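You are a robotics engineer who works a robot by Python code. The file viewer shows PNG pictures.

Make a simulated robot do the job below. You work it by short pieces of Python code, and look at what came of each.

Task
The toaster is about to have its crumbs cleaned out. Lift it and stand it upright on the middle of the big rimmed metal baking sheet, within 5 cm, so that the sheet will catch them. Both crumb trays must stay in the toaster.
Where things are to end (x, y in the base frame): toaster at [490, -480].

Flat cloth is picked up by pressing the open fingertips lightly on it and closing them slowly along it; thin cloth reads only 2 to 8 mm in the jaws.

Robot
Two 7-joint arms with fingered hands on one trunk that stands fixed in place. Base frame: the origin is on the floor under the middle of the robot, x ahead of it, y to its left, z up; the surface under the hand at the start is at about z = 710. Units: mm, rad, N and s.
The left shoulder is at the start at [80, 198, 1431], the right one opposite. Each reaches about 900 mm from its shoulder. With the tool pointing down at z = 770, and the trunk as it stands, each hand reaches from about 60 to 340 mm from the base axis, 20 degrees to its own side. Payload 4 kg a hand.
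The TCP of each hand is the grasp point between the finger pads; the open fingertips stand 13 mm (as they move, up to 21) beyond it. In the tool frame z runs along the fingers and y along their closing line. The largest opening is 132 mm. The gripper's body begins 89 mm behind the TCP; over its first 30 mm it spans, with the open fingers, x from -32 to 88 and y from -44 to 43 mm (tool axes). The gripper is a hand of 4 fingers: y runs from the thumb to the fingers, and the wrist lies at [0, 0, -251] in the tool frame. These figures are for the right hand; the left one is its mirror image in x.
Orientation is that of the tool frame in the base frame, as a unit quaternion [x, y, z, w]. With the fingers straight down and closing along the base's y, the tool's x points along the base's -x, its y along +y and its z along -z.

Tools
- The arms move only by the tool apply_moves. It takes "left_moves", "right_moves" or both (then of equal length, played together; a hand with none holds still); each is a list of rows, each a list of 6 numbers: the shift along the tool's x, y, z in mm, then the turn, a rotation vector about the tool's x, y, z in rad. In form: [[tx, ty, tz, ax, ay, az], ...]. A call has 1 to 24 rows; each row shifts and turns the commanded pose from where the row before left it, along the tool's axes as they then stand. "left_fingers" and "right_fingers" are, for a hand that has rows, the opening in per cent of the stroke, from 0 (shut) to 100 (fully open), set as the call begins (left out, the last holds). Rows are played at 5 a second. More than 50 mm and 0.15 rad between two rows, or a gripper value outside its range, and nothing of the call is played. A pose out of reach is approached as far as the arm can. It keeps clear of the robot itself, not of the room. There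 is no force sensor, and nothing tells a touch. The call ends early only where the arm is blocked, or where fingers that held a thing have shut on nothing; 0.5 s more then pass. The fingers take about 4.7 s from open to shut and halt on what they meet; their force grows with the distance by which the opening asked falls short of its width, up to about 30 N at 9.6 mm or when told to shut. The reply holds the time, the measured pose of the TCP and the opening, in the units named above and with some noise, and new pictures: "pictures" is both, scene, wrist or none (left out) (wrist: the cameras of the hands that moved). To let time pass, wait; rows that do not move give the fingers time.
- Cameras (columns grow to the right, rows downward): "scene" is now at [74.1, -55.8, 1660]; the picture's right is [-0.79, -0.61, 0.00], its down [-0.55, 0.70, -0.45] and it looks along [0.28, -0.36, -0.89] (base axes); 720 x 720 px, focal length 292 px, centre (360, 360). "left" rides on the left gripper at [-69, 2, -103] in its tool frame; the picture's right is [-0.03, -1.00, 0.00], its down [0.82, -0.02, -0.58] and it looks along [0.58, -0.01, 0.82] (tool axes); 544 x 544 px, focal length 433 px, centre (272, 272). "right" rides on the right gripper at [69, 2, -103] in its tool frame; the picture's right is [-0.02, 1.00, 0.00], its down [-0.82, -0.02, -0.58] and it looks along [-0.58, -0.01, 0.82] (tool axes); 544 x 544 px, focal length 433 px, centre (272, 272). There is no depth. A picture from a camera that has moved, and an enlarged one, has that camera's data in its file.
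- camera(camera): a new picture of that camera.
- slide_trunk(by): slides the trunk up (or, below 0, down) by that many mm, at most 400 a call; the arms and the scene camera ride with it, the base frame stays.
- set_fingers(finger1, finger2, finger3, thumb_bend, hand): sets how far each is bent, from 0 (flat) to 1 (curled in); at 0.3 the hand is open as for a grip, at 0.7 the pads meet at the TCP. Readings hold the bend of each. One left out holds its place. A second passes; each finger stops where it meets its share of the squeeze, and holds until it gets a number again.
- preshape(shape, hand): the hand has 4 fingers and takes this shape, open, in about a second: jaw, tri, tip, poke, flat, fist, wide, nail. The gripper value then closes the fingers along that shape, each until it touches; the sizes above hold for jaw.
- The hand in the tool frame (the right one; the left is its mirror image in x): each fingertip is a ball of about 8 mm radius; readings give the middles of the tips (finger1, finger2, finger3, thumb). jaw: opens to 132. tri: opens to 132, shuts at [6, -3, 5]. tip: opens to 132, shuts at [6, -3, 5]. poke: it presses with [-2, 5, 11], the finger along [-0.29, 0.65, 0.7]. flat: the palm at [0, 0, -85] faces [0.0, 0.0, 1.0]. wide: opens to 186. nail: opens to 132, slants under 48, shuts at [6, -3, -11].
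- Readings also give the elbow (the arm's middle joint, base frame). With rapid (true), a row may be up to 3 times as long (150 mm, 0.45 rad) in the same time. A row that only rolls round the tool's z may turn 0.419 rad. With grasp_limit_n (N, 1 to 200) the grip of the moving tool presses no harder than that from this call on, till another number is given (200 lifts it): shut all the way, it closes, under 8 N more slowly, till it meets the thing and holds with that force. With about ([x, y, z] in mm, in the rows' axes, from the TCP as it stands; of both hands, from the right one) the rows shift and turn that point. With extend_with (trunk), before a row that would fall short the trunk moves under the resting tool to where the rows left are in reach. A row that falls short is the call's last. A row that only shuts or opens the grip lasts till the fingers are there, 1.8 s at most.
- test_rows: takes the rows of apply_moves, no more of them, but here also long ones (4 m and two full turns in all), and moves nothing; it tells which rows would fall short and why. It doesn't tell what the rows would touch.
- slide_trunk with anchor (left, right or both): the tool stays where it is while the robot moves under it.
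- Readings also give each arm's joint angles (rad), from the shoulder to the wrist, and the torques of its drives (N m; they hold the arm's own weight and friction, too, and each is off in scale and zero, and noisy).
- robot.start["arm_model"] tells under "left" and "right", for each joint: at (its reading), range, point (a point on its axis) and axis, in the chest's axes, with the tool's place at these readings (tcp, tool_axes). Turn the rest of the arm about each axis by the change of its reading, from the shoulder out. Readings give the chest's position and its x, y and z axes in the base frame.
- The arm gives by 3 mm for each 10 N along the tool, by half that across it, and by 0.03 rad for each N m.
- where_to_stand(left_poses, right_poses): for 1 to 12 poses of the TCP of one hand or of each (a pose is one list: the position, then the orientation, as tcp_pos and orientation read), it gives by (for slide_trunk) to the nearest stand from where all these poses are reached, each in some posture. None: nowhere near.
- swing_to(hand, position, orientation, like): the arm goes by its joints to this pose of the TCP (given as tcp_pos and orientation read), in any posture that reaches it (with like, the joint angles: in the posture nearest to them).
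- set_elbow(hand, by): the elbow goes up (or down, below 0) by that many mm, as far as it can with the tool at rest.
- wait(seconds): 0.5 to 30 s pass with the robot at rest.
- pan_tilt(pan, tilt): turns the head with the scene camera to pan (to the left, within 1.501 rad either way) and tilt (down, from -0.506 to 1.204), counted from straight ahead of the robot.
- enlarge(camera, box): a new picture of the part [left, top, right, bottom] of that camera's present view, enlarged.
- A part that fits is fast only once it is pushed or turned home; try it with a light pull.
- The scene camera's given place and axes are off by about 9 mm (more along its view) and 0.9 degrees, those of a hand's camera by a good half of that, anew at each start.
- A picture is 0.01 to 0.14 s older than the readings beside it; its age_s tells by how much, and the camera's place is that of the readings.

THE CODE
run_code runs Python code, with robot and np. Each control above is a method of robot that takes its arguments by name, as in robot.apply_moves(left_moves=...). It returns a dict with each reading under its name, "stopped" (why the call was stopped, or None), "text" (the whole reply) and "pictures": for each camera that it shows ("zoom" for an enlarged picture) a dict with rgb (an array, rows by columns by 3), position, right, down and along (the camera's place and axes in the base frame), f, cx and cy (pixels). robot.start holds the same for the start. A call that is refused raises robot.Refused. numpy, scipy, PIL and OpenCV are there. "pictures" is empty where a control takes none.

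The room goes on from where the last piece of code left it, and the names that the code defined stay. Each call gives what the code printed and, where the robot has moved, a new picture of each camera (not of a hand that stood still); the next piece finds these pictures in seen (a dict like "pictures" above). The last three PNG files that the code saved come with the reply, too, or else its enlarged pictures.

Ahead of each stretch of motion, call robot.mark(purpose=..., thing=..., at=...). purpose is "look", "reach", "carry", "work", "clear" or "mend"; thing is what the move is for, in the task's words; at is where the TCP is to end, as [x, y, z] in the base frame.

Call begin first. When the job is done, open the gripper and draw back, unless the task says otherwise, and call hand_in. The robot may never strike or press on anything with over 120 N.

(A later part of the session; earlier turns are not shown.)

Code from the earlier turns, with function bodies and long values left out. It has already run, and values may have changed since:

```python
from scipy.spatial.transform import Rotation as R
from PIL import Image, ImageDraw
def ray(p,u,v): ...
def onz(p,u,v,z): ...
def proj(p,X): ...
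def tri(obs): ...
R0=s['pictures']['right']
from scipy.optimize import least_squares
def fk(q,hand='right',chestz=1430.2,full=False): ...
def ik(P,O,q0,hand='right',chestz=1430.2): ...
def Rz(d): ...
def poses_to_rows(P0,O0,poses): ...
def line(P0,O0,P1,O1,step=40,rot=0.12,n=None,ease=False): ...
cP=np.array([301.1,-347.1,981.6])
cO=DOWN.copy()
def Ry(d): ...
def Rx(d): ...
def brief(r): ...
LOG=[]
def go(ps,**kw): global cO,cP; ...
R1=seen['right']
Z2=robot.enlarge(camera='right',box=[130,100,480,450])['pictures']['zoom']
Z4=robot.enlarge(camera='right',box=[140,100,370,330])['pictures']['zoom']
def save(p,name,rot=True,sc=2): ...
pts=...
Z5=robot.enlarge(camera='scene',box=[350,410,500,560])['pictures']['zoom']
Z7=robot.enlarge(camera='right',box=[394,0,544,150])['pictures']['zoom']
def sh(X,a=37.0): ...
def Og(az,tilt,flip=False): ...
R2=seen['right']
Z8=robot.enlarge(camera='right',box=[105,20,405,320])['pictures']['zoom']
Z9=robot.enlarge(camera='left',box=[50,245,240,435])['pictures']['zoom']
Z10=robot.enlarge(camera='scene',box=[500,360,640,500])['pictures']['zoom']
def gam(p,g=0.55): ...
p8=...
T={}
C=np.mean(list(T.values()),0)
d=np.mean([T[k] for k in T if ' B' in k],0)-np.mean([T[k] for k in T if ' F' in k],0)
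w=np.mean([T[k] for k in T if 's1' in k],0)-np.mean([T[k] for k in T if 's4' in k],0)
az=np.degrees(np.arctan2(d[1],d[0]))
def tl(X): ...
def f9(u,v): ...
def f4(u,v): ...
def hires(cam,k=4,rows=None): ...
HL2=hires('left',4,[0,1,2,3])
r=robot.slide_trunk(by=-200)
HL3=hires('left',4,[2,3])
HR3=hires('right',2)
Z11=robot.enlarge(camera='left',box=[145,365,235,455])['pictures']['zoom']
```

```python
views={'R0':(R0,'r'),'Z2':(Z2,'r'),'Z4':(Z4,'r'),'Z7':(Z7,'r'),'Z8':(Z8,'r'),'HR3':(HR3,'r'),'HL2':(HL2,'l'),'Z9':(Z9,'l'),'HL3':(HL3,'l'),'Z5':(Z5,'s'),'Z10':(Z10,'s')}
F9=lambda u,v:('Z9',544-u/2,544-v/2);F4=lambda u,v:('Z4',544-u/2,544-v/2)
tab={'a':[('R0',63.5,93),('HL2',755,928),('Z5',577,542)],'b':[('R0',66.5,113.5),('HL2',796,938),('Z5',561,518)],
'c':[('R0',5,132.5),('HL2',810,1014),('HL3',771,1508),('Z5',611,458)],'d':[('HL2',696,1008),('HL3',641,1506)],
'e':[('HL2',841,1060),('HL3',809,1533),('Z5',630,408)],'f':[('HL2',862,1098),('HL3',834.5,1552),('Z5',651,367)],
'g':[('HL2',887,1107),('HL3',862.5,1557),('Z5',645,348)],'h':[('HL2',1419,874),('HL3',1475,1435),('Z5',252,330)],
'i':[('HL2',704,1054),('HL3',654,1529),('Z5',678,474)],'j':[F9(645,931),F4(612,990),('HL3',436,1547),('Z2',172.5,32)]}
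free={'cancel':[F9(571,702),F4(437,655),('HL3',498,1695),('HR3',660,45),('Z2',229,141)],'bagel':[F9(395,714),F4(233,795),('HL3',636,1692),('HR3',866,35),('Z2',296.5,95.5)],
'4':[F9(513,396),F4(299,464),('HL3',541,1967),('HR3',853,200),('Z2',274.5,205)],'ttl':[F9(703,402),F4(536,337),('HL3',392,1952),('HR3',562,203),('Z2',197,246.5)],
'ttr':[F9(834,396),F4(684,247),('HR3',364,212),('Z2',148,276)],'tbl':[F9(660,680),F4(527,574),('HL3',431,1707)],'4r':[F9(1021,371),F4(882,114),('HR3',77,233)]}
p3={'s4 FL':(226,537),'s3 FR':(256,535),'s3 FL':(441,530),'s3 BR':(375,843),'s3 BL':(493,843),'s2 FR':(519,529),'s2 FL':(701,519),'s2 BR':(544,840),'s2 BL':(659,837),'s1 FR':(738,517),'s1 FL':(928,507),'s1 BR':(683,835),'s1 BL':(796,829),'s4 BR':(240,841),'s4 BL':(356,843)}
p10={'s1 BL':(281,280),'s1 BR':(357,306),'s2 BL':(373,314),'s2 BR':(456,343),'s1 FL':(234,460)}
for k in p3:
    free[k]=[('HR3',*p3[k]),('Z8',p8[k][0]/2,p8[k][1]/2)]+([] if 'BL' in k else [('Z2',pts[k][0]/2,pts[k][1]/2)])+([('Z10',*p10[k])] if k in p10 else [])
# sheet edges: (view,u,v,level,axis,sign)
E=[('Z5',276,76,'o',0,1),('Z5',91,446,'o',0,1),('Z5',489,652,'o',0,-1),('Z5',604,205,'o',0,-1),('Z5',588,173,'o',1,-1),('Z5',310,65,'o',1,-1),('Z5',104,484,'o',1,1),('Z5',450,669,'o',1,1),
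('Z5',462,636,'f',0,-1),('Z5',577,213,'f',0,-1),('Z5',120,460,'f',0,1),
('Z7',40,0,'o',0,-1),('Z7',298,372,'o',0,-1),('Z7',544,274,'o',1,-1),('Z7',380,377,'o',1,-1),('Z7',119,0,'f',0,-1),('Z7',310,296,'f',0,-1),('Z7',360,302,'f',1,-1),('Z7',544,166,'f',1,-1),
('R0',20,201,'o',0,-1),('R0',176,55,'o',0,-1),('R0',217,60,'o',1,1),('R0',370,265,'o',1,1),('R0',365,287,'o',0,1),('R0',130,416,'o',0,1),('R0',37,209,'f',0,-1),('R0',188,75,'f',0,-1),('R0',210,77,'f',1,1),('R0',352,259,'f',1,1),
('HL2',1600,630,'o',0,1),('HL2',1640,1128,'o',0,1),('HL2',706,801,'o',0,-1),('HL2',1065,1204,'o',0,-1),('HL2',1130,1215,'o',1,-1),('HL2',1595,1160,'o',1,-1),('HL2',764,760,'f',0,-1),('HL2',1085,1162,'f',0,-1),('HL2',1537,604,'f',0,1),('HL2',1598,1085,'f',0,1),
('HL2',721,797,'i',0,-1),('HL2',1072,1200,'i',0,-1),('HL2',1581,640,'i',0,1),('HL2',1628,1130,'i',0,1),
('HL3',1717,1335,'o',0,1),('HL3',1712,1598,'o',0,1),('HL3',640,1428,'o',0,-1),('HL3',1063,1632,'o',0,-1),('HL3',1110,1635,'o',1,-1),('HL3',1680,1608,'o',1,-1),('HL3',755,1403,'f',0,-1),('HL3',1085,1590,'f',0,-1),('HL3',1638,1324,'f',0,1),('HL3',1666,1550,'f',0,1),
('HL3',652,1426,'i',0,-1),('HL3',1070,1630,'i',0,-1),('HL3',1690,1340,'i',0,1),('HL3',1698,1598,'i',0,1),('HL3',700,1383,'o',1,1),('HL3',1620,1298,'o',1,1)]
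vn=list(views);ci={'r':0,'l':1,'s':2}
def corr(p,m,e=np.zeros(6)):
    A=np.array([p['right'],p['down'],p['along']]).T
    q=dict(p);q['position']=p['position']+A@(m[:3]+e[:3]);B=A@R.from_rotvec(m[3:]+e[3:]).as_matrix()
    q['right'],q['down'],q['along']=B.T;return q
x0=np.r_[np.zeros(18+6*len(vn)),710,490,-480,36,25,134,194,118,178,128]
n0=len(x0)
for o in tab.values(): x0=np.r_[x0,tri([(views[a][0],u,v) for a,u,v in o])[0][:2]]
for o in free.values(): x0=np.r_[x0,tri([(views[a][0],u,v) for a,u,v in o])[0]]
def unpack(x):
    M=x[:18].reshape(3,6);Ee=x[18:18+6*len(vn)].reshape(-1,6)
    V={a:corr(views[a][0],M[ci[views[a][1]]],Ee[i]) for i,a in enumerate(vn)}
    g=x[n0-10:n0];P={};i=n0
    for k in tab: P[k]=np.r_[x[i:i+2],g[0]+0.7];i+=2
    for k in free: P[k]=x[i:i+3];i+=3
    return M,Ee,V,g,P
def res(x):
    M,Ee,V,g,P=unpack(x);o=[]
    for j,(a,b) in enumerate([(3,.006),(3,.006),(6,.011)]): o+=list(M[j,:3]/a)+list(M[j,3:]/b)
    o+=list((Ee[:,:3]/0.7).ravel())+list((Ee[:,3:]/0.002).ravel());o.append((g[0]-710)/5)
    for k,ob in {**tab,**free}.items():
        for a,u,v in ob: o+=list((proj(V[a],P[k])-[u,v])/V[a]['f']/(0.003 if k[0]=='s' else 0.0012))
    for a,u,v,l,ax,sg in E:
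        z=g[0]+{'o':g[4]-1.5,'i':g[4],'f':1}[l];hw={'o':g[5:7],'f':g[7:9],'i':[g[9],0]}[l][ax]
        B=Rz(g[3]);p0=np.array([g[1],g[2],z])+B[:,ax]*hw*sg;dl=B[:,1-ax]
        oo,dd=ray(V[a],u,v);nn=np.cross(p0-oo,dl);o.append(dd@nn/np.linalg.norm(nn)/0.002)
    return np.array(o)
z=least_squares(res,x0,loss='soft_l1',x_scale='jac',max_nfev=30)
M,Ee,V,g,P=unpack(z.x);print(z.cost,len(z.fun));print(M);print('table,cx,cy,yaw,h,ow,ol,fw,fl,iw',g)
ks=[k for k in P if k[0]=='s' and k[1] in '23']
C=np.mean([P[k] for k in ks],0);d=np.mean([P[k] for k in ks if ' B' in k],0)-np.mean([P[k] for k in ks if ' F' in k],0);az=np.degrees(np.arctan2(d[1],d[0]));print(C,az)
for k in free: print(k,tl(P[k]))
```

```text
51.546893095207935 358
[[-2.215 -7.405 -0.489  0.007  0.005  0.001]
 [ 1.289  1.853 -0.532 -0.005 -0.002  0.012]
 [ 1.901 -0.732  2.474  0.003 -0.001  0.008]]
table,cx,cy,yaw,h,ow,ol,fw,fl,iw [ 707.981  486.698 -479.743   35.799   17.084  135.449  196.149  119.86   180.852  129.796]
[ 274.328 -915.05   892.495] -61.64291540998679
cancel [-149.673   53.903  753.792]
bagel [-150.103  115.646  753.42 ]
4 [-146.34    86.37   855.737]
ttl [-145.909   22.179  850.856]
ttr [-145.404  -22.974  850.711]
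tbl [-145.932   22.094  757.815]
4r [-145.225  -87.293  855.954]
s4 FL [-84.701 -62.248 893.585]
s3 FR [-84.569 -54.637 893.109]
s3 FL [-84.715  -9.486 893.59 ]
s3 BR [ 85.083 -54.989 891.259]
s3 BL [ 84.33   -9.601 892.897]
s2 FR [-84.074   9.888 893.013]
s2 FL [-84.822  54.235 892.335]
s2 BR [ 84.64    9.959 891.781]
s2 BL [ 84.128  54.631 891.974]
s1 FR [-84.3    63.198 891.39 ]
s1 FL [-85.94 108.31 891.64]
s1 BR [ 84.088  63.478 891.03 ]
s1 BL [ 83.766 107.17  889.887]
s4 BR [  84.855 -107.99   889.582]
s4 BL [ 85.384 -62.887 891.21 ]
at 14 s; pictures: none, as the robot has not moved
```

```python
def onpl(p,u,v,ax,val):
    o,d=ray(p,u,v);ol=tl(o);dl=Rz(az).T@d;return ol+dl*(val-ol[ax])/dl[ax]
cz11=corr(Z11,M[1],Ee[vn.index('HL3')]);cR2=corr(R2,M[0],Ee[vn.index('Z8')])
for nm,uv in [('foot FL',(803,691)),('foot BL',(340,486))]: print(nm,tl(onz(cz11,544-uv[0]/2,544-uv[1]/2,g[0])))
print('front bottom',onpl(V['HL3'],500,1612,0,-141),onpl(V['HL3'],660,1608,0,-141))
print('seam left',onpl(V['HL3'],708,1640,0,-134),onpl(V['HL3'],672,2020,0,-134))
print('seam top',tl(onz(V['HR3'],480,356,893)),'back top',tl(onz(V['HR3'],520,880,891)),tl(onz(V['Z8'],570/2,900/2,889)),tl(onz(V['Z8'],570/2,884/2,892)))
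for uv in [(62,10),(66,29),(430,13),(433,0),(146,260),(385,255)]: print(uv,tl(onz(cR2,*uv,877)))
print('back left edge',onpl(V['HL3'],882,1720,1,132),onpl(V['HL3'],866,2000,1,132))
print('slot inner lower edge')
for a,b in [((612,768),(556,797)),((741,762),(654,793)),((402,776),(386,800)),((667,645),(596,650)),((666,570),(596,617))]:
    X,e=tri([(V['Z8'],a[0]/2,a[1]/2),(V['HR3'],*b)]);print(tl(X),e)
for uv in [(598,400),(752,400),(610,740),(742,740),(335,400),(395,740)]: print(tl(onz(V['Z8'],uv[0]/2,uv[1]/2,878)))
for zz in (840,830,820,810): print(zz,[tl(onz(V['Z8'],u/2,v/2,zz))[:2] for u,v in [(445,400),(666,390),(850,383)]])
cR1=corr(R1,M[0],Ee[vn.index('Z2')])
cord=[onz(cR1,*uv,g[0]+3) for uv in [(280,177),(250,155),(220,132),(190,120),(167,127),(156,155),(168,197),(194,235),(157,308),(110,309),(80,311)]]
for c in cord: print(c,tl(c))
```

```text
foot FL [-120.069  114.428  707.981]
foot BL [ 86.776 117.191 707.981]
front bottom [-141.      44.147  718.393] [-141.     117.876  718.679]
seam left [-134.     138.096  731.287] [-134.     138.491  873.799]
seam top [-133.656    4.555  893.   ] back top [122.825  -1.183 891.   ] [121.538  -1.34  889.   ] [111.507  -0.81  892.   ]
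(62, 10) [-142.718 -136.674  877.   ]
(66, 29) [-129.993 -138.48   877.   ]
(430, 13) [-130.926  136.956  877.   ]
(433, 0) [-139.385  137.242  877.   ]
(146, 260) [ 114.544 -136.598  877.   ]
(385, 255) [117.883 141.14  877.   ]
back left edge [145.859 132.    733.238] [143.919 132.    874.029]
slot inner lower edge
[ 76.268  14.319 878.623] [array([ 1.3, -0. ]), array([-2. ,  0.1])]
[ 75.909  52.716 878.053] [array([ 0.6, -0.1]), array([-0.9,  0.1])]
[ 77.456 -50.762 877.764] [array([-1. , -0.1]), array([1.5, 0.2])]
[ 90.781  33.73  796.974] [array([ 1.3, -0.1]), array([-1.9,  0.2])]
[ 53.533  33.07  807.863] [array([ 1.1, -0.1]), array([-1.6,  0.1])]
[-42.118  13.729 878.   ]
[-40.678  51.885 878.   ]
[ 65.935  13.244 878.   ]
[ 67.499  52.432 878.   ]
[-44.573 -51.299 878.   ]
[ 63.393 -50.455 878.   ]
840 [array([-24.045, -28.672]), array([-24.68 ,  31.759]), array([-24.823,  81.757])]
830 [array([-18.913, -29.87 ]), array([-19.564,  32.068]), array([-19.71 ,  83.312])]
820 [array([-13.78 , -31.067]), array([-14.448,  32.376]), array([-14.597,  84.866])]
810 [array([ -8.648, -32.265]), array([-9.331, 32.684]), array([-9.484, 86.42 ])]
[ 253.887 -764.71   710.981] [-142.008   53.418  710.981]
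[ 222.066 -728.364  710.981] [-189.107   42.678  710.981]
[ 192.895 -693.495  710.981] [-233.648   33.569  710.981]
[ 162.195 -673.644  710.981] [-265.698   15.981  710.981]
[ 133.279 -677.403  710.981] [-276.124  -11.25   710.981]
[ 108.488 -709.502  710.981] [-259.652  -48.312  710.981]
[ 103.54  -770.027  710.981] [-208.739  -81.414  710.981]
[ 119.528 -837.078  710.981] [-142.14   -99.191  710.981]
[  16.009 -975.146  710.981] [ -69.808 -255.865  710.981]
[ -61.606 -964.393  710.981] [-116.135 -319.06   710.981]
[-112.774 -960.679  710.981] [-143.706 -362.324  710.981]
at 14 s; pictures: none, as the robot has not moved
```

```python
cP=cP+np.array([0,0,-200.])
def tw(x,y,z): return np.r_[C[:2],0]+Rz(az)@np.array([x,y,z])
OG=Og(az,24);PG=tw(-16,0,871);PP=tw(-34,0,935)
q=np.array(LOG[-1]['right_joint angles'])
for Pp in (PP,PG,PG+[0,0,60]):
    q,e=ik(Pp,OG,q,'right',1230);print(q,e)
ps=line(cP,cO,PP,OG,n=13,ease=True)
t=robot.test_rows(right_moves=poses_to_rows(cP,cO,ps+line(PP,OG,PG,OG,n=5)+line(PG,OG,PG+[0,0,60],OG,n=3)))['text'];print(t)
if t.startswith('every row'):
    robot.mark(purpose='reach',thing='toaster',at=list(PG))
    r=go(ps,right_fingers=37)
```

```text
[1.358 0.938 0.421 0.44  2.751 1.673 0.786] 0.0032806471762654305
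[ 1.35   1.199 -0.057  0.443  2.862  1.399  0.876] 0.013847568923637801
[1.35  1.144 0.091 0.522 2.772 1.617 0.813] 0.001484825476974732
every row is in reach
right fingertips at the last pose, as now bent (base frame): [[323.0, -853.0, 918.0], [339.0, -882.0, 933.0], [209.0, -952.0, 933.0], [193.0, -923.0, 918.0]]
clock 17.3
stopped None
right_tcp_pos [256.9, -885.3, 934.0]
right_orientation [0.501, 0.84, -0.106, 0.178]
right_opening 47.8
right_bend [0.55, 0.55, 0.55, 0.55]
right_fingertips [[17.7, 32.0, 6.3], [-18.7, 32.5, 5.9], [-18.4, -31.0, 6.2], [18.0, -31.8, 5.3]]
right_joint angles [1.36, 0.915, 0.414, 0.503, 2.733, 1.712, 0.771]
right_joint torques [0.03, 20.24, 9.08, 7.94, 0.17, -0.34, 0.11]
right_elbow [144.9, -496.1, 1122.4]
left_tcp_pos [284.3, -60.7, 785.3]
chest position [1.0, -2.5, 1230.3]
err [-1.28  -0.171 -1.   ] [0.001 0.    0.   ]
at 17 s; pictures: scene, right
```

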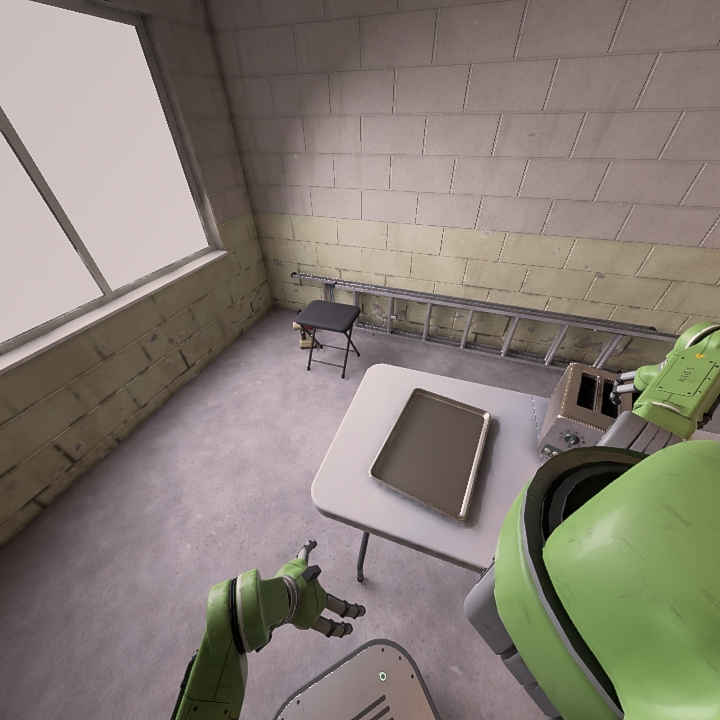

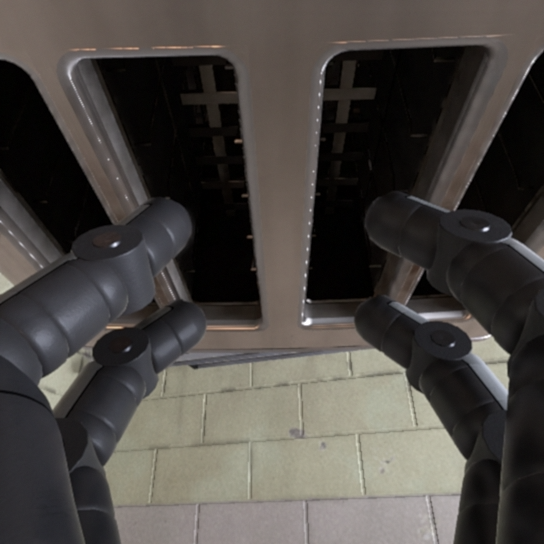

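```python
R4=seen['right'];HR4=hires('right',2);save(gam(HR4,0.7),'a.png',False,1)
c4=corr(R4,M[0]);rr=LOG[-1];Pm=np.array(rr['right_tcp_pos']);Om=R.from_quat(rr['right_orientation']).as_matrix()
def intool(p,u,v,x):
    o,d=ray(p,u,v);o=Om.T@(o-Pm);d=Om.T@d;return o+d*(x-o[0])/d[0]
for cam in (R4,c4):
  print([proj(cam,Pm+Om@np.array(f)) for f in rr['right_fingertips']])
  for nm,uv,x in [('tip',(392,222),18),('tip',(164,226),18),('dip',(476,226),27),('dip',(108,242),27),('tip',(379,319),-18),('tip',(183,324),-18),('dip',(443,340),-9),('dip',(122,347),-9),('pip',(512,432),-8),('pip',(55,440),-8)]:
    print(nm,intool(cam,*uv,x))
for uv in [(55,52),(238,44),(322,42),(512,32),(262,328),(301,326)]: print(uv,tl(onz(c4,*uv,892.5)))
print([tl(Pm+Om@np.array(f)) for f in rr['right_fingertips']])
```

```text
[array([387.232, 196.484]), array([374.413, 300.57 ]), array([178.014, 302.854]), array([154.637, 202.156])]
tip [18.    29.918 -8.623]
tip [ 18.    -26.431  -8.232]
dip [ 27.     41.132 -27.178]
dip [ 27.    -31.295 -30.445]
tip [-18.     31.962  -3.775]
tip [-18.    -27.498  -4.475]
dip [ -9.     43.49  -22.302]
dip [ -9.    -38.842 -22.874]
pip [ -8.     48.367 -49.793]
pip [ -8.    -44.608 -50.192]
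[array([392.169, 226.704]), array([378.619, 326.288]), array([182.734, 328.773]), array([160.738, 232.512])]
tip [18.    32.419  8.453]
tip [ 18.    -31.63    8.995]
dip [ 27.     46.099 -10.811]
dip [ 27.    -38.093 -14.515]
tip [-18.     33.119   8.654]
tip [-18.    -31.152   8.076]
dip [ -9.     45.797 -10.881]
dip [ -9.    -43.81  -11.229]
pip [ -8.     50.887 -40.942]
pip [ -8.    -50.158 -40.992]
(55, 52) [-83.203 -54.013 892.5  ]
(238, 44) [-84.044  -9.512 892.5  ]
(322, 42) [-84.012  10.633 892.5  ]
(512, 32) [-85.275  55.378 892.5  ]
(262, 328) [ 83.46 -10.11 892.5 ]
(301, 326) [ 81.735  12.092 892.5  ]
[array([-48.095,  30.792, 921.073]), array([-14.983,  31.299, 936.198]), array([-15.113, -32.201, 935.784]), array([-48.752, -33.009, 921.848])]
at 17 s; pictures: a.png
```

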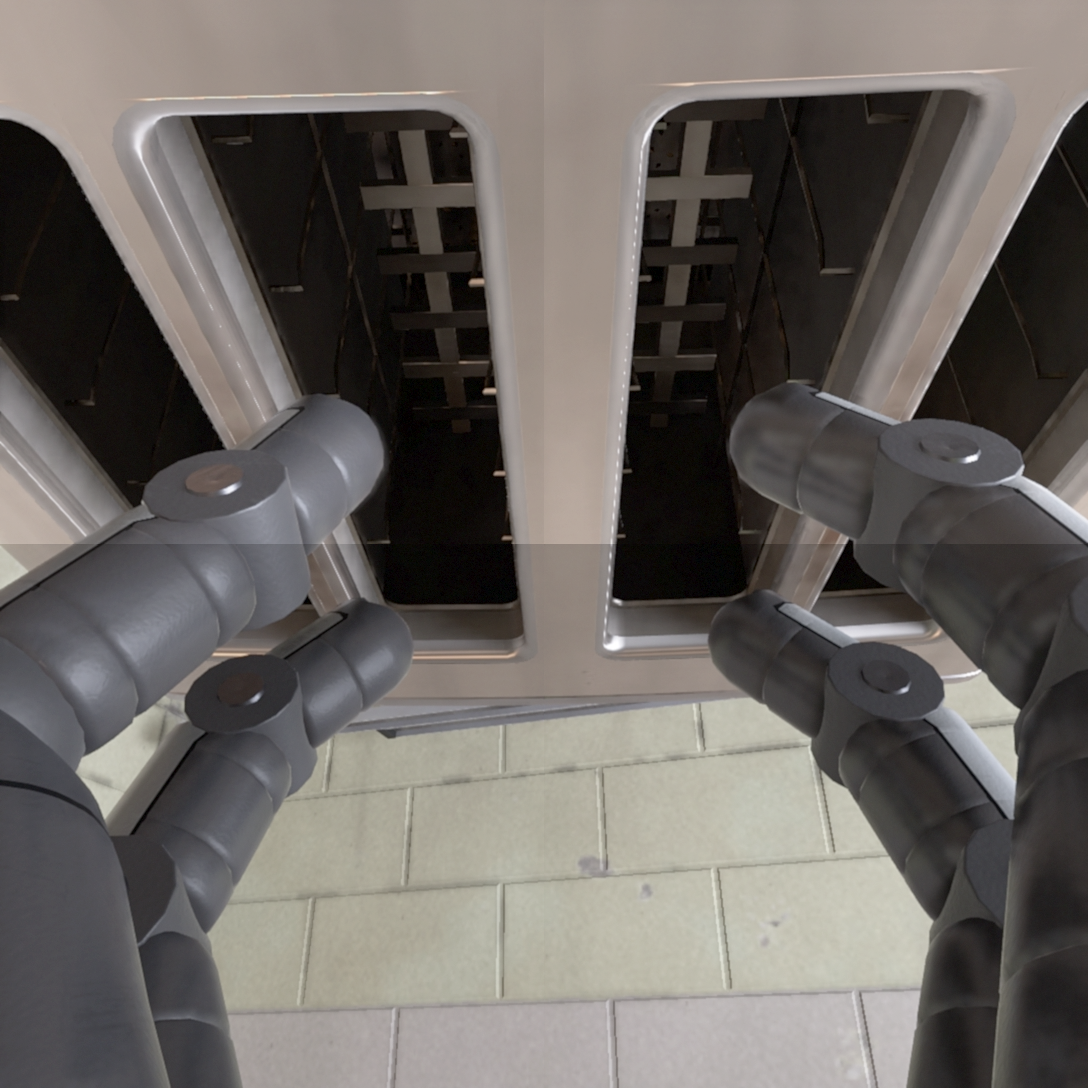

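```python
PG=tw(-16,0.9,875)
ps=line(cP,cO,PG,OG,n=8,ease=True)
r=go(ps,right_fingers=26.5)
err=np.array(r['right_tcp_pos'])-cP
if not r['stopped'] and np.linalg.norm(err)<4:
    r=go([(cP,cO)]*2,right_fingers=0)
```

```text
clock 19.4
stopped None
right_tcp_pos [266.7, -900.1, 873.5]
right_orientation [0.501, 0.84, -0.106, 0.178]
right_opening 33.8
right_bend [0.59, 0.59, 0.59, 0.6]
right_fingertips [[17.6, 26.5, 5.9], [-17.8, 25.0, 5.2], [-16.9, -25.1, 5.0], [17.9, -25.0, 5.3]]
right_joint angles [1.351, 1.091, 0.127, 0.394, 2.848, 1.431, 0.866]
right_joint torques [0.16, 20.9, 8.94, 7.91, 0.06, -0.25, 0.07]
right_elbow [154.0, -507.7, 1129.7]
left_tcp_pos [284.4, -60.6, 785.2]
chest position [1.1, -2.5, 1230.3]
err [-0.821  0.442 -1.5  ] [0.001 0.    0.   ]
clock 21.0
stopped None
right_tcp_pos [267.0, -903.1, 869.4]
right_orientation [0.502, 0.838, -0.107, 0.184]
right_opening 19.7
right_bend [0.66, 0.66, 0.68, 0.63]
right_fingertips [[18.7, 15.1, 4.0], [-18.6, 14.8, 4.5], [-17.7, -12.6, 4.0], [16.8, -14.7, 2.8]]
right_joint angles [1.353, 1.075, 0.136, 0.407, 2.862, 1.424, 0.867]
right_joint torques [1.16, 20.1, 8.44, 6.79, -0.31, 1.02, -0.22]
right_elbow [150.4, -507.3, 1124.4]
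left_tcp_pos [283.9, -60.2, 785.6]
chest position [2.5, -5.8, 1229.5]
err [-0.521 -2.558 -5.6  ] [-0.006 -0.01  -0.002]
at 21 s; pictures: scene, right
```

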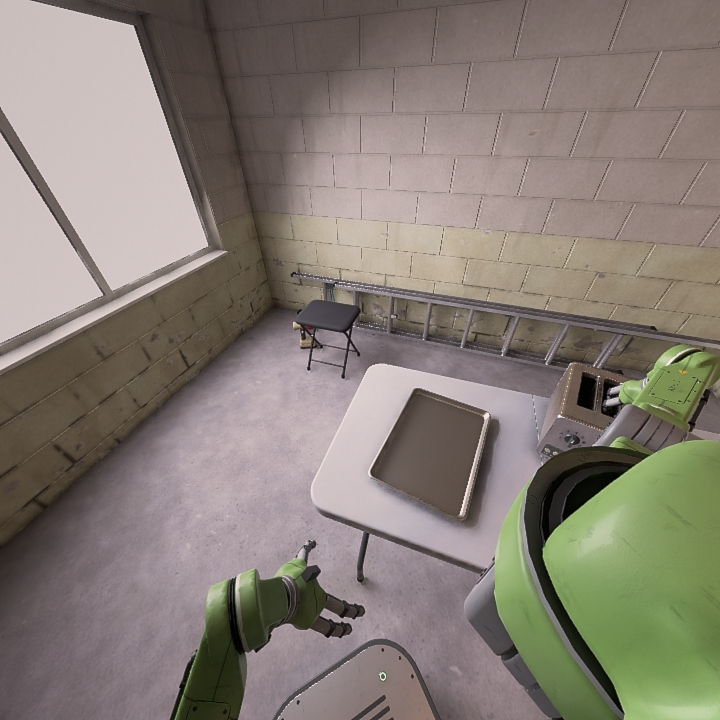

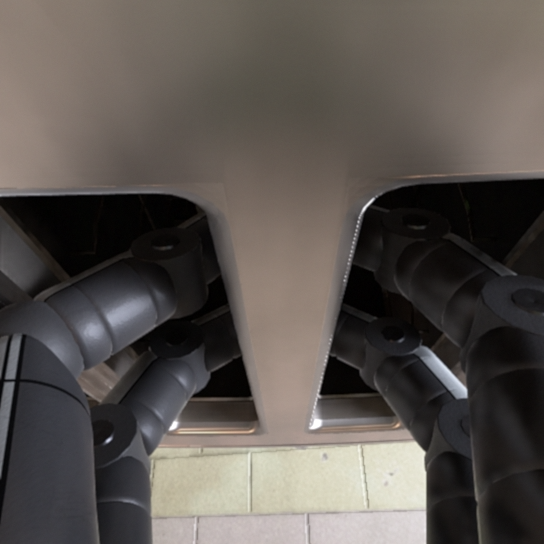

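```python
R5=seen['right'];rG=LOG[-1]
PL=PG+np.array([0,0,60.])
robot.mark(purpose='carry',thing='toaster',at=[484,-476,880])
r=go(line(cP,cO,PL,OG,n=10,ease=True))
Z12=robot.enlarge(camera='left',box=[40,344,240,544])['pictures']['zoom'];save(Z12,'a.png')
```

```text
clock 23.6
stopped None
right_tcp_pos [264.5, -903.4, 929.7]
right_orientation [0.502, 0.839, -0.107, 0.179]
right_opening 19.0
right_bend [0.66, 0.66, 0.67, 0.64]
right_fingertips [[17.7, 16.3, 5.3], [-18.1, 14.6, 5.6], [-18.3, -13.3, 5.4], [17.6, -14.2, 3.0]]
right_joint angles [1.353, 1.03, 0.298, 0.449, 2.768, 1.632, 0.805]
right_joint torques [-0.05, 41.24, 19.88, 20.47, 0.65, -1.9, 0.08]
right_elbow [148.4, -504.4, 1137.9]
left_tcp_pos [285.7, -61.6, 783.4]
chest position [3.4, -9.2, 1230.4]
err [-3.021 -2.858 -5.3  ] [-0.001 -0.001 -0.002]
at 24 s; pictures: scene, right, a.png
```

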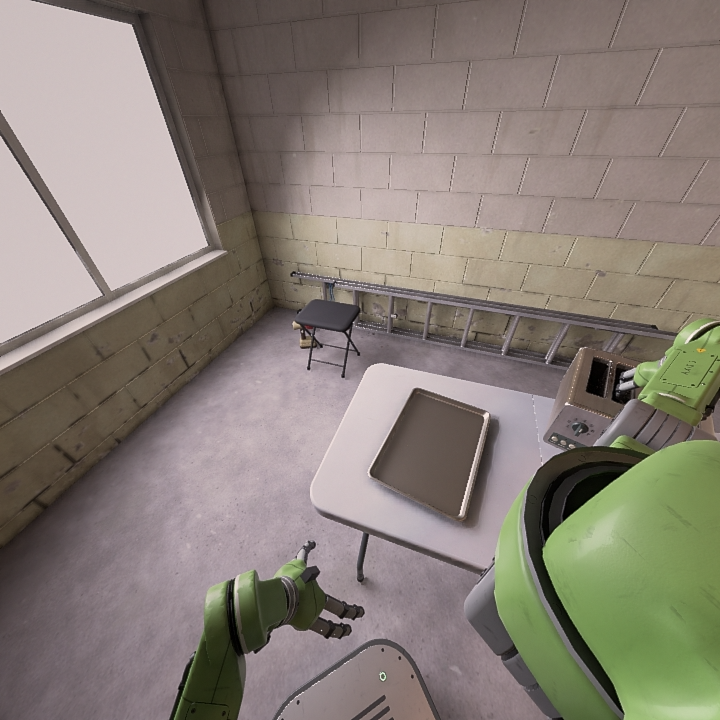

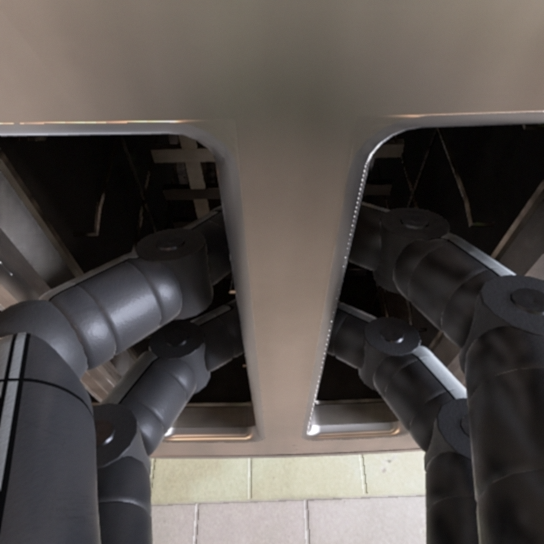

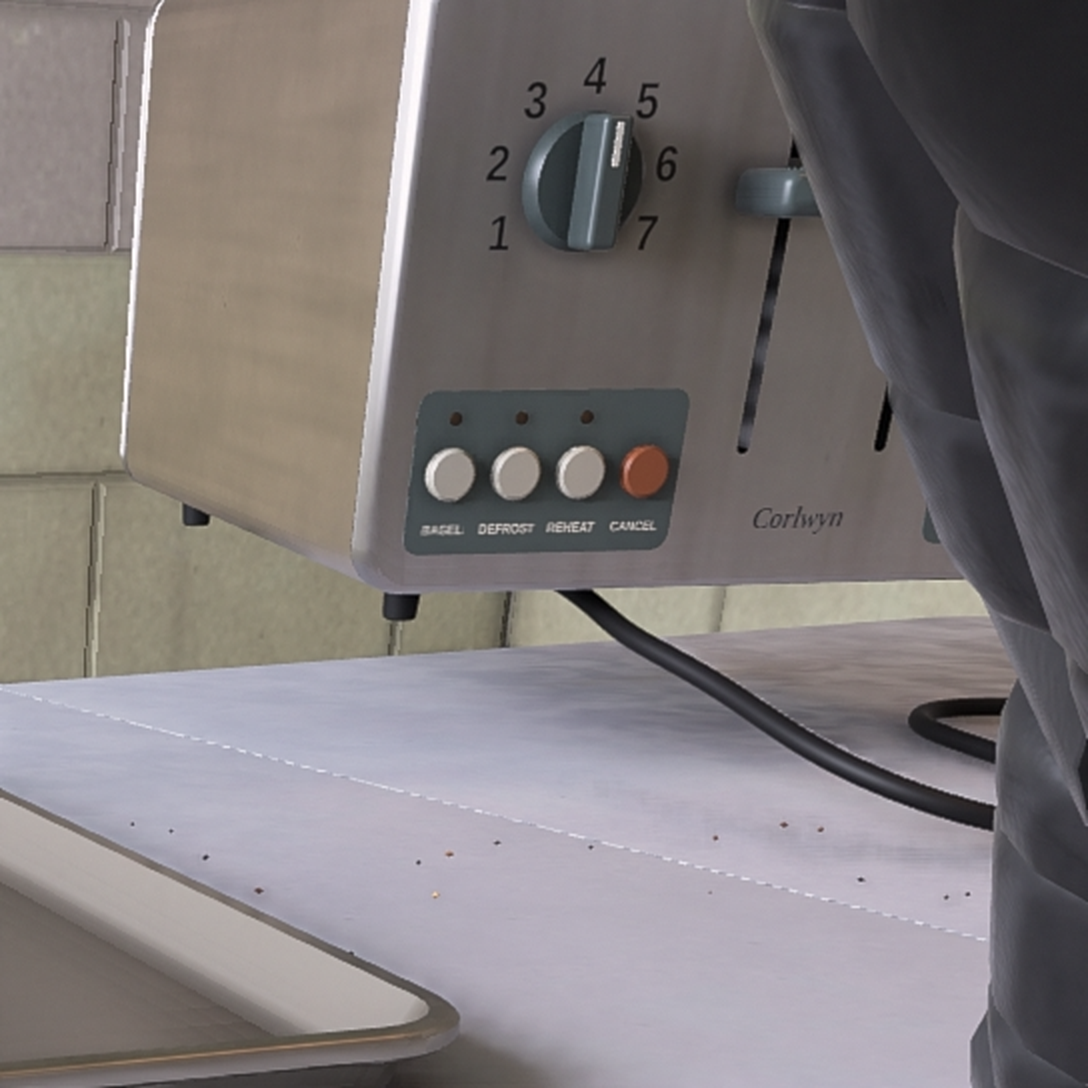

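```python
R6=seen['right'];rr=LOG[-1]
TM={k:tl(P[k])-[0,0,892.5] for k in free}
TM['footFL']=np.array([-120,115,-184.5]);TM['footBL']=np.array([88,116.5,-184.5]);TM['footFR']=np.array([-120,-115,-184.5]);TM['footBR']=np.array([88,-116.5,-184.5])
def fitpose(pobs,lobs,x0):
    def f(x):
        O=Rz(x[3])@Ry(x[4])@Rx(x[5]);o=[]
        for c,k,u,v in pobs: o+=list((proj(c,x[:3]+O@TM[k])-[u,v])/c['f']/0.002)
        for c,p0,dl,u,v in lobs:
            oo,dd=ray(c,u,v);nn=np.cross(x[:3]+O@np.array(p0)-oo,O@np.array(dl));o.append(dd@nn/np.linalg.norm(nn)/0.006)
        return np.array(o)
    z=least_squares(f,x0);return z.x,z.fun
c6=corr(R6,M[0]);c12=corr(Z12,M[1]);c5=corr(R5,M[0])
fl=lambda c,k,u,v:(c,k,544-u/2,544-v/2)
X,Y=[1,0,0],[0,1,0]
def lob(c,fr,ls,rs,bk): return [(c,[-84.5,0,0],Y,*p) for p in fr]+[(c,[0,10,0],X,*p) for p in ls]+[(c,[0,-10,0],X,*p) for p in rs]+[(c,[84.5,0,0],Y,*p) for p in bk]
print(fitpose([],lob(c5,[(100,185),(450,174)],[(347,200),(308,425)],[(226,200),(263,428)],[(210,435),(350,432)]),np.r_[C,az,0,0]))
xT,e=fitpose([fl(c12,'cancel',647,473),fl(c12,'bagel',452,476),fl(c12,'4',596,75),fl(c12,'tbl',742,453),fl(c12,'footFL',399,619),fl(c12,'footBL',196,525)],
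 lob(c6,[(100,121),(450,113)],[(355,150),(306,428)],[(239,150),(258,432)],[(210,441),(350,438)]),np.r_[C,az,0,0]);print(xT,e)
OT=Rz(xT[3])@Ry(xT[4])@Rx(xT[5])
for k in TM:
    if 'foot' in k: print(k,xT[:3]+OT@TM[k])
print([onz(c12,544-u/2,544-v/2,711) for u,v in [(990,818),(990,750),(918,718),(1000,706)]])
```

```text
(array([ 280.237, -924.252,  887.814,  -61.523,   -2.648,   -0.034]), array([ 0.048, -0.04 ,  0.019, -0.199, -0.025,  0.22 , -0.115,  0.032]))
[ 273.845 -913.663  947.784  -62.406   -2.977   -0.408] [ 0.498 -0.474  0.338 -0.728  0.101 -0.886  0.543 -1.07   0.826 -0.736  0.566 -0.996  0.263 -0.172  4.634  0.152 -5.278  0.54   0.66   0.709]
footFL [ 323.546 -763.328  756.487]
footBL [ 421.093 -946.724  767.28 ]
footFR [ 119.674 -869.788  758.123]
footBR [  214.562 -1054.573   768.937]
[array([ 142.735, -743.477,  711.   ]), array([ 129.106, -875.036,  711.   ]), array([ 146.588, -942.853,  711.   ]), array([ 114.137, -985.625,  711.   ])]
at 24 s; pictures: none, as the robot has not moved
```

```python
Pm=np.array(rr['right_tcp_pos']);Om=R.from_quat(rr['right_orientation']).as_matrix()
relP=OT.T@(Pm-xT[:3]);relO=OT.T@Om;print(relP)
azS=g[3]-90;SC=np.array([g[1],g[2],0])
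def tcp_for(x,y,z,pitch=0):
    O=Rz(azS)@Ry(pitch);return SC+Rz(azS)@np.array([x+11,y,z])+O@relP,O@relO
PH,OH=tcp_for(-35,0,945,-0.5);print(PH)
n=24;rv=R.from_matrix(OH@cO.T).as_rotvec();ps=[]
B=[cP,cP+(PH-cP)*0.2+[0,0,60],cP+(PH-cP)*0.85+[0,0,60],PH]
for i in range(1,n+1):
    t=0.5-0.5*np.cos(np.pi*i/n)
    ps.append(((1-t)**3*B[0]+3*t*(1-t)**2*B[1]+3*t*t*(1-t)*B[2]+t**3*B[3],R.from_rotvec(rv*t).as_matrix()@cO))
rows=poses_to_rows(cP,cO,ps);print(np.linalg.norm(np.array(rows)[:,:3],axis=1))
t=robot.test_rows(right_moves=rows)['text'];print(t)
if t.startswith('every row'):
    r=go(ps)
    L7=robot.camera(camera='left')['pictures']['left'];save(L7,'a.png')
    Z13=robot.enlarge(camera='scene',box=[330,330,600,600])['pictures']['zoom'];save(Z13,'b.png',False,1)
```

```text
[-14.345  -3.405 -17.387]
[ 461.596 -450.758  927.488]
[ 1.473  4.496  7.743 11.33  15.311 19.645 24.18  28.66  32.764 36.149 38.502 39.591 39.301 37.654 34.806 31.024 26.651 22.052 17.557 13.415  9.753
  6.575  3.785  1.235]
every row is in reach
right fingertips at the last pose, as now bent (base frame): [[464.0, -429.0, 916.0], [483.0, -457.0, 929.0], [461.0, -473.0, 929.0], [440.0, -447.0, 918.0]]
clock 29.1
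stopped None
right_tcp_pos [461.8, -450.2, 924.1]
right_orientation [0.444, 0.877, -0.08, 0.166]
right_opening 18.9
right_bend [0.66, 0.66, 0.67, 0.64]
right_fingertips [[18.1, 14.9, 5.3], [-18.1, 14.6, 5.6], [-18.3, -13.3, 5.4], [17.6, -14.2, 3.0]]
right_joint angles [0.501, -0.326, 1.288, 1.269, 2.072, 2.405, 1.019]
right_joint torques [0.04, 21.8, 17.64, 17.16, -0.54, -1.82, 0.06]
right_elbow [173.9, -250.3, 1001.6]
left_tcp_pos [284.9, -61.8, 784.7]
chest position [3.5, -3.9, 1227.5]
err [ 0.204  0.558 -3.388] [ 0.005  0.004 -0.001]
at 29 s; pictures: scene, right, a.png, b.png
```

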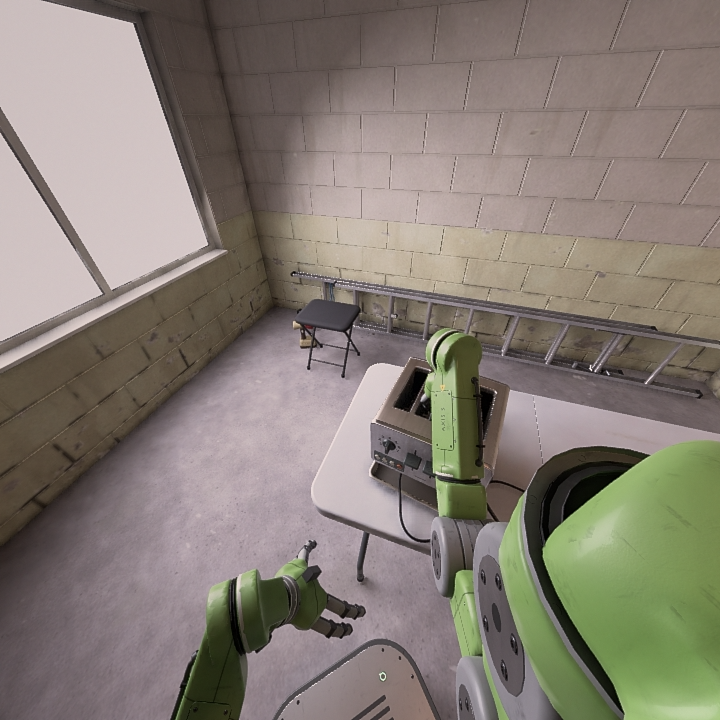

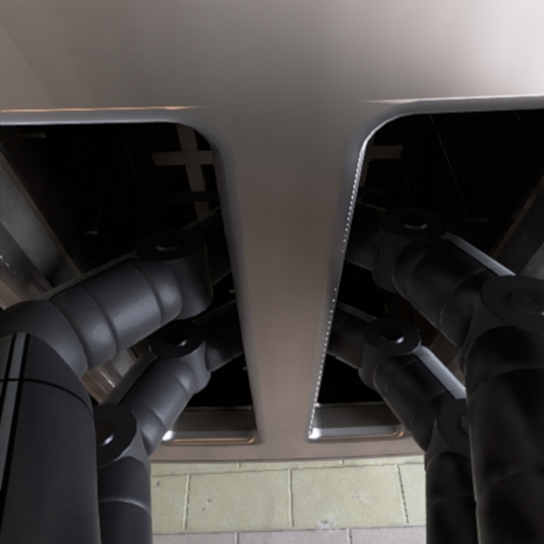

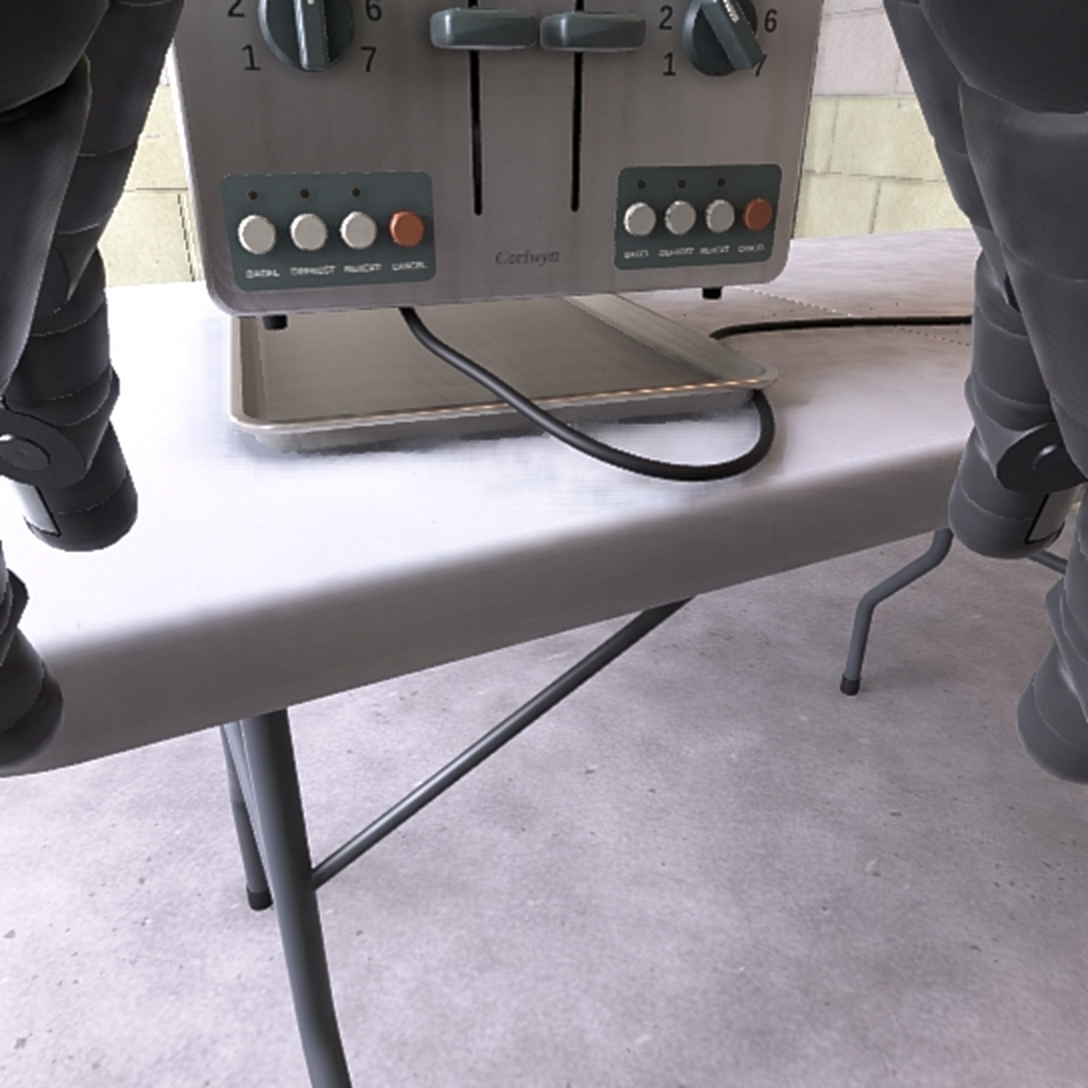

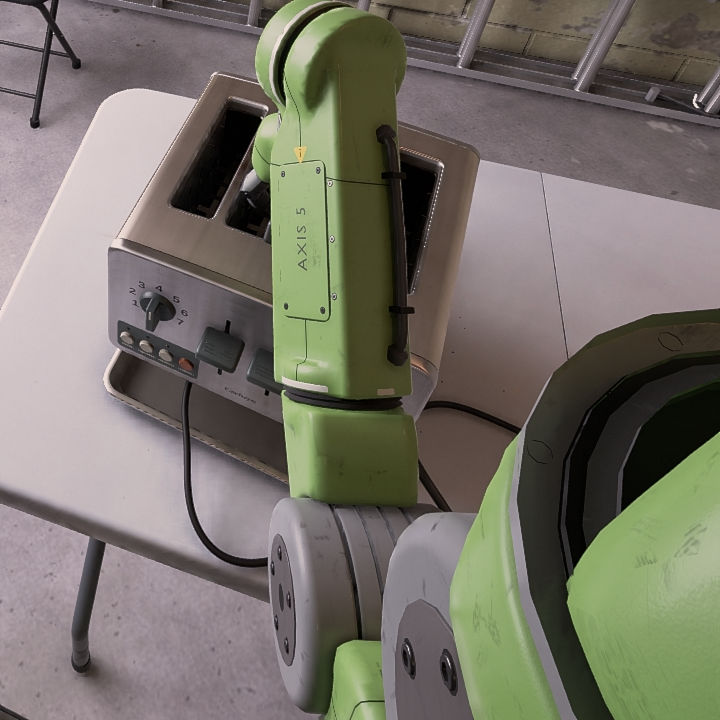

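```python
R7=seen['right'];rr=LOG[-1]
HL7=hires('left',4,[2,3]);c7=corr(HL7,M[1])
def overlay(p,c,box,name,extra=[]):
    im=Image.fromarray(p['rgb']).copy();d=ImageDraw.Draw(im)
    for hw,hl,z,col in [(g[9],g[6]-g[5]+g[9],g[0]+g[4],'red'),(g[7],g[8],g[0]+1,'cyan')]:
        pp=[tuple(proj(c,SC+Rz(azS)@[a*hl,b*hw,z])) for a,b in [(1,1),(1,-1),(-1,-1),(-1,1),(1,1)]];d.line(pp,fill=col)
    im.crop(box).save(name)
overlay(HL7,c7,(500,1176,1900,2176),'a.png')
```

```text
at 29 s; pictures: a.png
```

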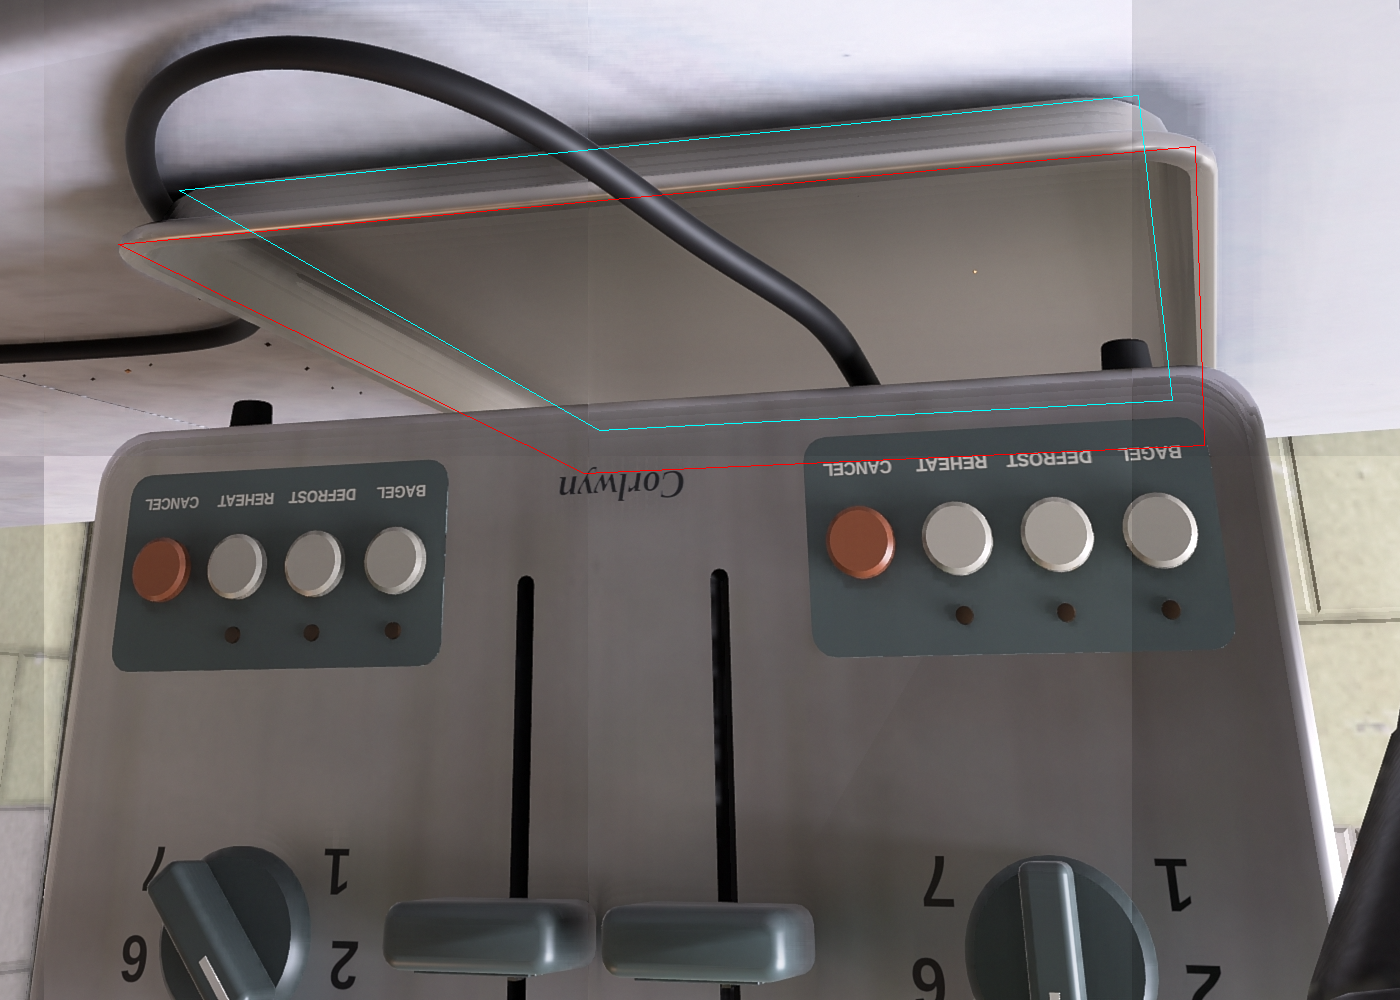

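```python
TM['cancelR']=TM['bagel']*[1,-1,1];TM['bagelR']=TM['cancel']*[1,-1,1];TM['tbr']=TM['tbl']*[1,-1,1]
h=lambda k,u,v:(c7,k,u+500,v+1176)
cr7=corr(R7,M[0]);c13=corr(Z13,M[2],Ee[vn.index('Z5')])
def lob2(c,fr,ls,rs,bk): return lob(c,fr,ls,rs,bk)
po=[h('cancel',860,541),h('bagel',1161,529),h('cancelR',158,569),h('bagelR',393,560),h('tbl',719,569),h('tbr',526,575),h('footFL',1125,343),h('footFR',253,403)]
xT,e=fitpose(po+[(c13,'s1 FL',166,204),(c13,'s1 BL',225,94),(c13,'s4 BR',446,162),(c13,'4',160,286)],
  lob(cr7,[(100,109),(450,97)],[(349,150),(307,432)],[(232,150),(260,436)],[(210,445),(350,441)]),np.r_[PH,azS,0,0]);print(xT,e)
def ss(X): return Rz(azS).T@(X-SC)
OT=Rz(xT[3])@Ry(xT[4])@Rx(xT[5]);print(azS,ss(xT[:3]))
for k in TM:
    if 'foot' in k: print(k,ss(xT[:3]+OT@TM[k]))
x2,e=fitpose(po,[],xT);print(x2,e)
print(proj(c7,P['h'])-[500,1176],proj(c7,P['c'])-[500,1176],proj(c7,P['d'])-[500,1176])
Pm=np.array(rr['right_tcp_pos']);Om=R.from_quat(rr['right_orientation']).as_matrix();print(OT.T@(Pm-xT[:3]),R.from_matrix(relO@(OT.T@Om).T).as_rotvec(degrees=True))
for uv in [(1125,343),(253,403),(1125,368),(600,404),(1262,430),(100,470)]:
    o,d=ray(c7,uv[0]+500,uv[1]+1176);o=OT.T@(o-xT[:3]);d=OT.T@d;xx=-120 if uv[1] in(343,403) else -137;print(uv,o+d*(xx-o[0])/d[0])
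```

```text
[ 469.779 -458.378  942.646  -53.546   -1.63    -0.234] [-0.345 -0.023 -0.098 -0.525  0.455 -0.987  0.601 -0.421 -0.012 -0.208  1.032 -0.068  2.746 -0.842 -3.057 -0.588  2.214  3.576  4.302  2.276  0.284
  0.904  2.73   4.119 -0.982 -0.945  5.222  1.645 -3.61   1.273 -0.382 -0.323]
-54.20060156124728 [-27.226  -1.225 942.646]
footFL [-143.212  111.705  754.339]
footBL [ 64.673 115.579 760.25 ]
footFR [-140.613 -118.278  755.277]
footBR [  67.306 -117.405  761.2  ]
[ 469.679 -458.37   944.461  -53.318   -2.351   -0.276] [-0.971  0.191 -1.164 -0.4    1.049 -0.589  0.75  -0.082 -0.409  0.073  0.941  0.263  2.058  0.099 -2.288  0.522]
[980.13  270.112] [270.897 343.371] [141.08  340.042]
[-11.842  -1.485 -18.222] [-0.18  -1.508  0.698]
(1125, 343) [-120.     112.84  -183.989]
(253, 403) [-120.    -111.71  -183.777]
(1125, 368) [-137.     112.559 -174.383]
(600, 404) [-137.      -8.546 -173.806]
(1262, 430) [-137.     138.499 -159.678]
(100, 470) [-137.    -144.828 -165.064]
at 29 s; pictures: none, as the robot has not moved
```

```python
dR=Rz(-0.7)@Rz(azS)@Ry(1.6)@Rx(0.2)@Rz(-azS)
dP=Rz(azS)@np.array([37.5,1.3,0]);PF=cP+dP;PF[2]=873.5
n=16;rv=R.from_matrix(dR).as_rotvec();ps=[]
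for i in range(1,n+1):
    a=0.5-0.5*np.cos(np.pi*min(1,i/8));b=0.5-0.5*np.cos(np.pi*i/n)
    ps.append((cP+dP*a+np.array([0,0,(PF[2]-cP[2])*b]),R.from_rotvec(rv*a).as_matrix()@cO))
robot.mark(purpose='carry',thing='toaster',at=list(PF))
r=go(ps)
HL8=hires('left',4,[2,3]);c8=corr(HL8,M[1]);Image.fromarray(HL8['rgb']).crop((500,1176,1900,2176)).save('a.png')
Z14=robot.enlarge(camera='scene',box=[330,330,600,600])['pictures']['zoom'];save(Z14,'b.png',False,1)
```

```text
clock 32.5
stopped None
right_tcp_pos [485.0, -481.7, 880.8]
right_orientation [0.45, 0.875, -0.074, 0.161]
right_opening 19.0
right_bend [0.66, 0.66, 0.67, 0.64]
right_fingertips [[17.8, 15.7, 3.9], [-18.1, 14.6, 5.6], [-18.8, -13.7, 4.1], [17.6, -14.2, 3.0]]
right_joint angles [0.548, -0.155, 1.072, 1.203, 2.218, 2.231, 1.131]
right_joint torques [-0.67, 15.76, 11.26, 10.65, 0.31, -0.35, 0.2]
right_elbow [188.4, -267.0, 989.4]
left_tcp_pos [284.5, -59.6, 783.3]
chest position [2.7, -1.9, 1228.3]
err [ 0.414 -1.287  7.3  ] [-0.003 -0.007  0.   ]
at 34 s; pictures: scene, right, a.png, b.png
```

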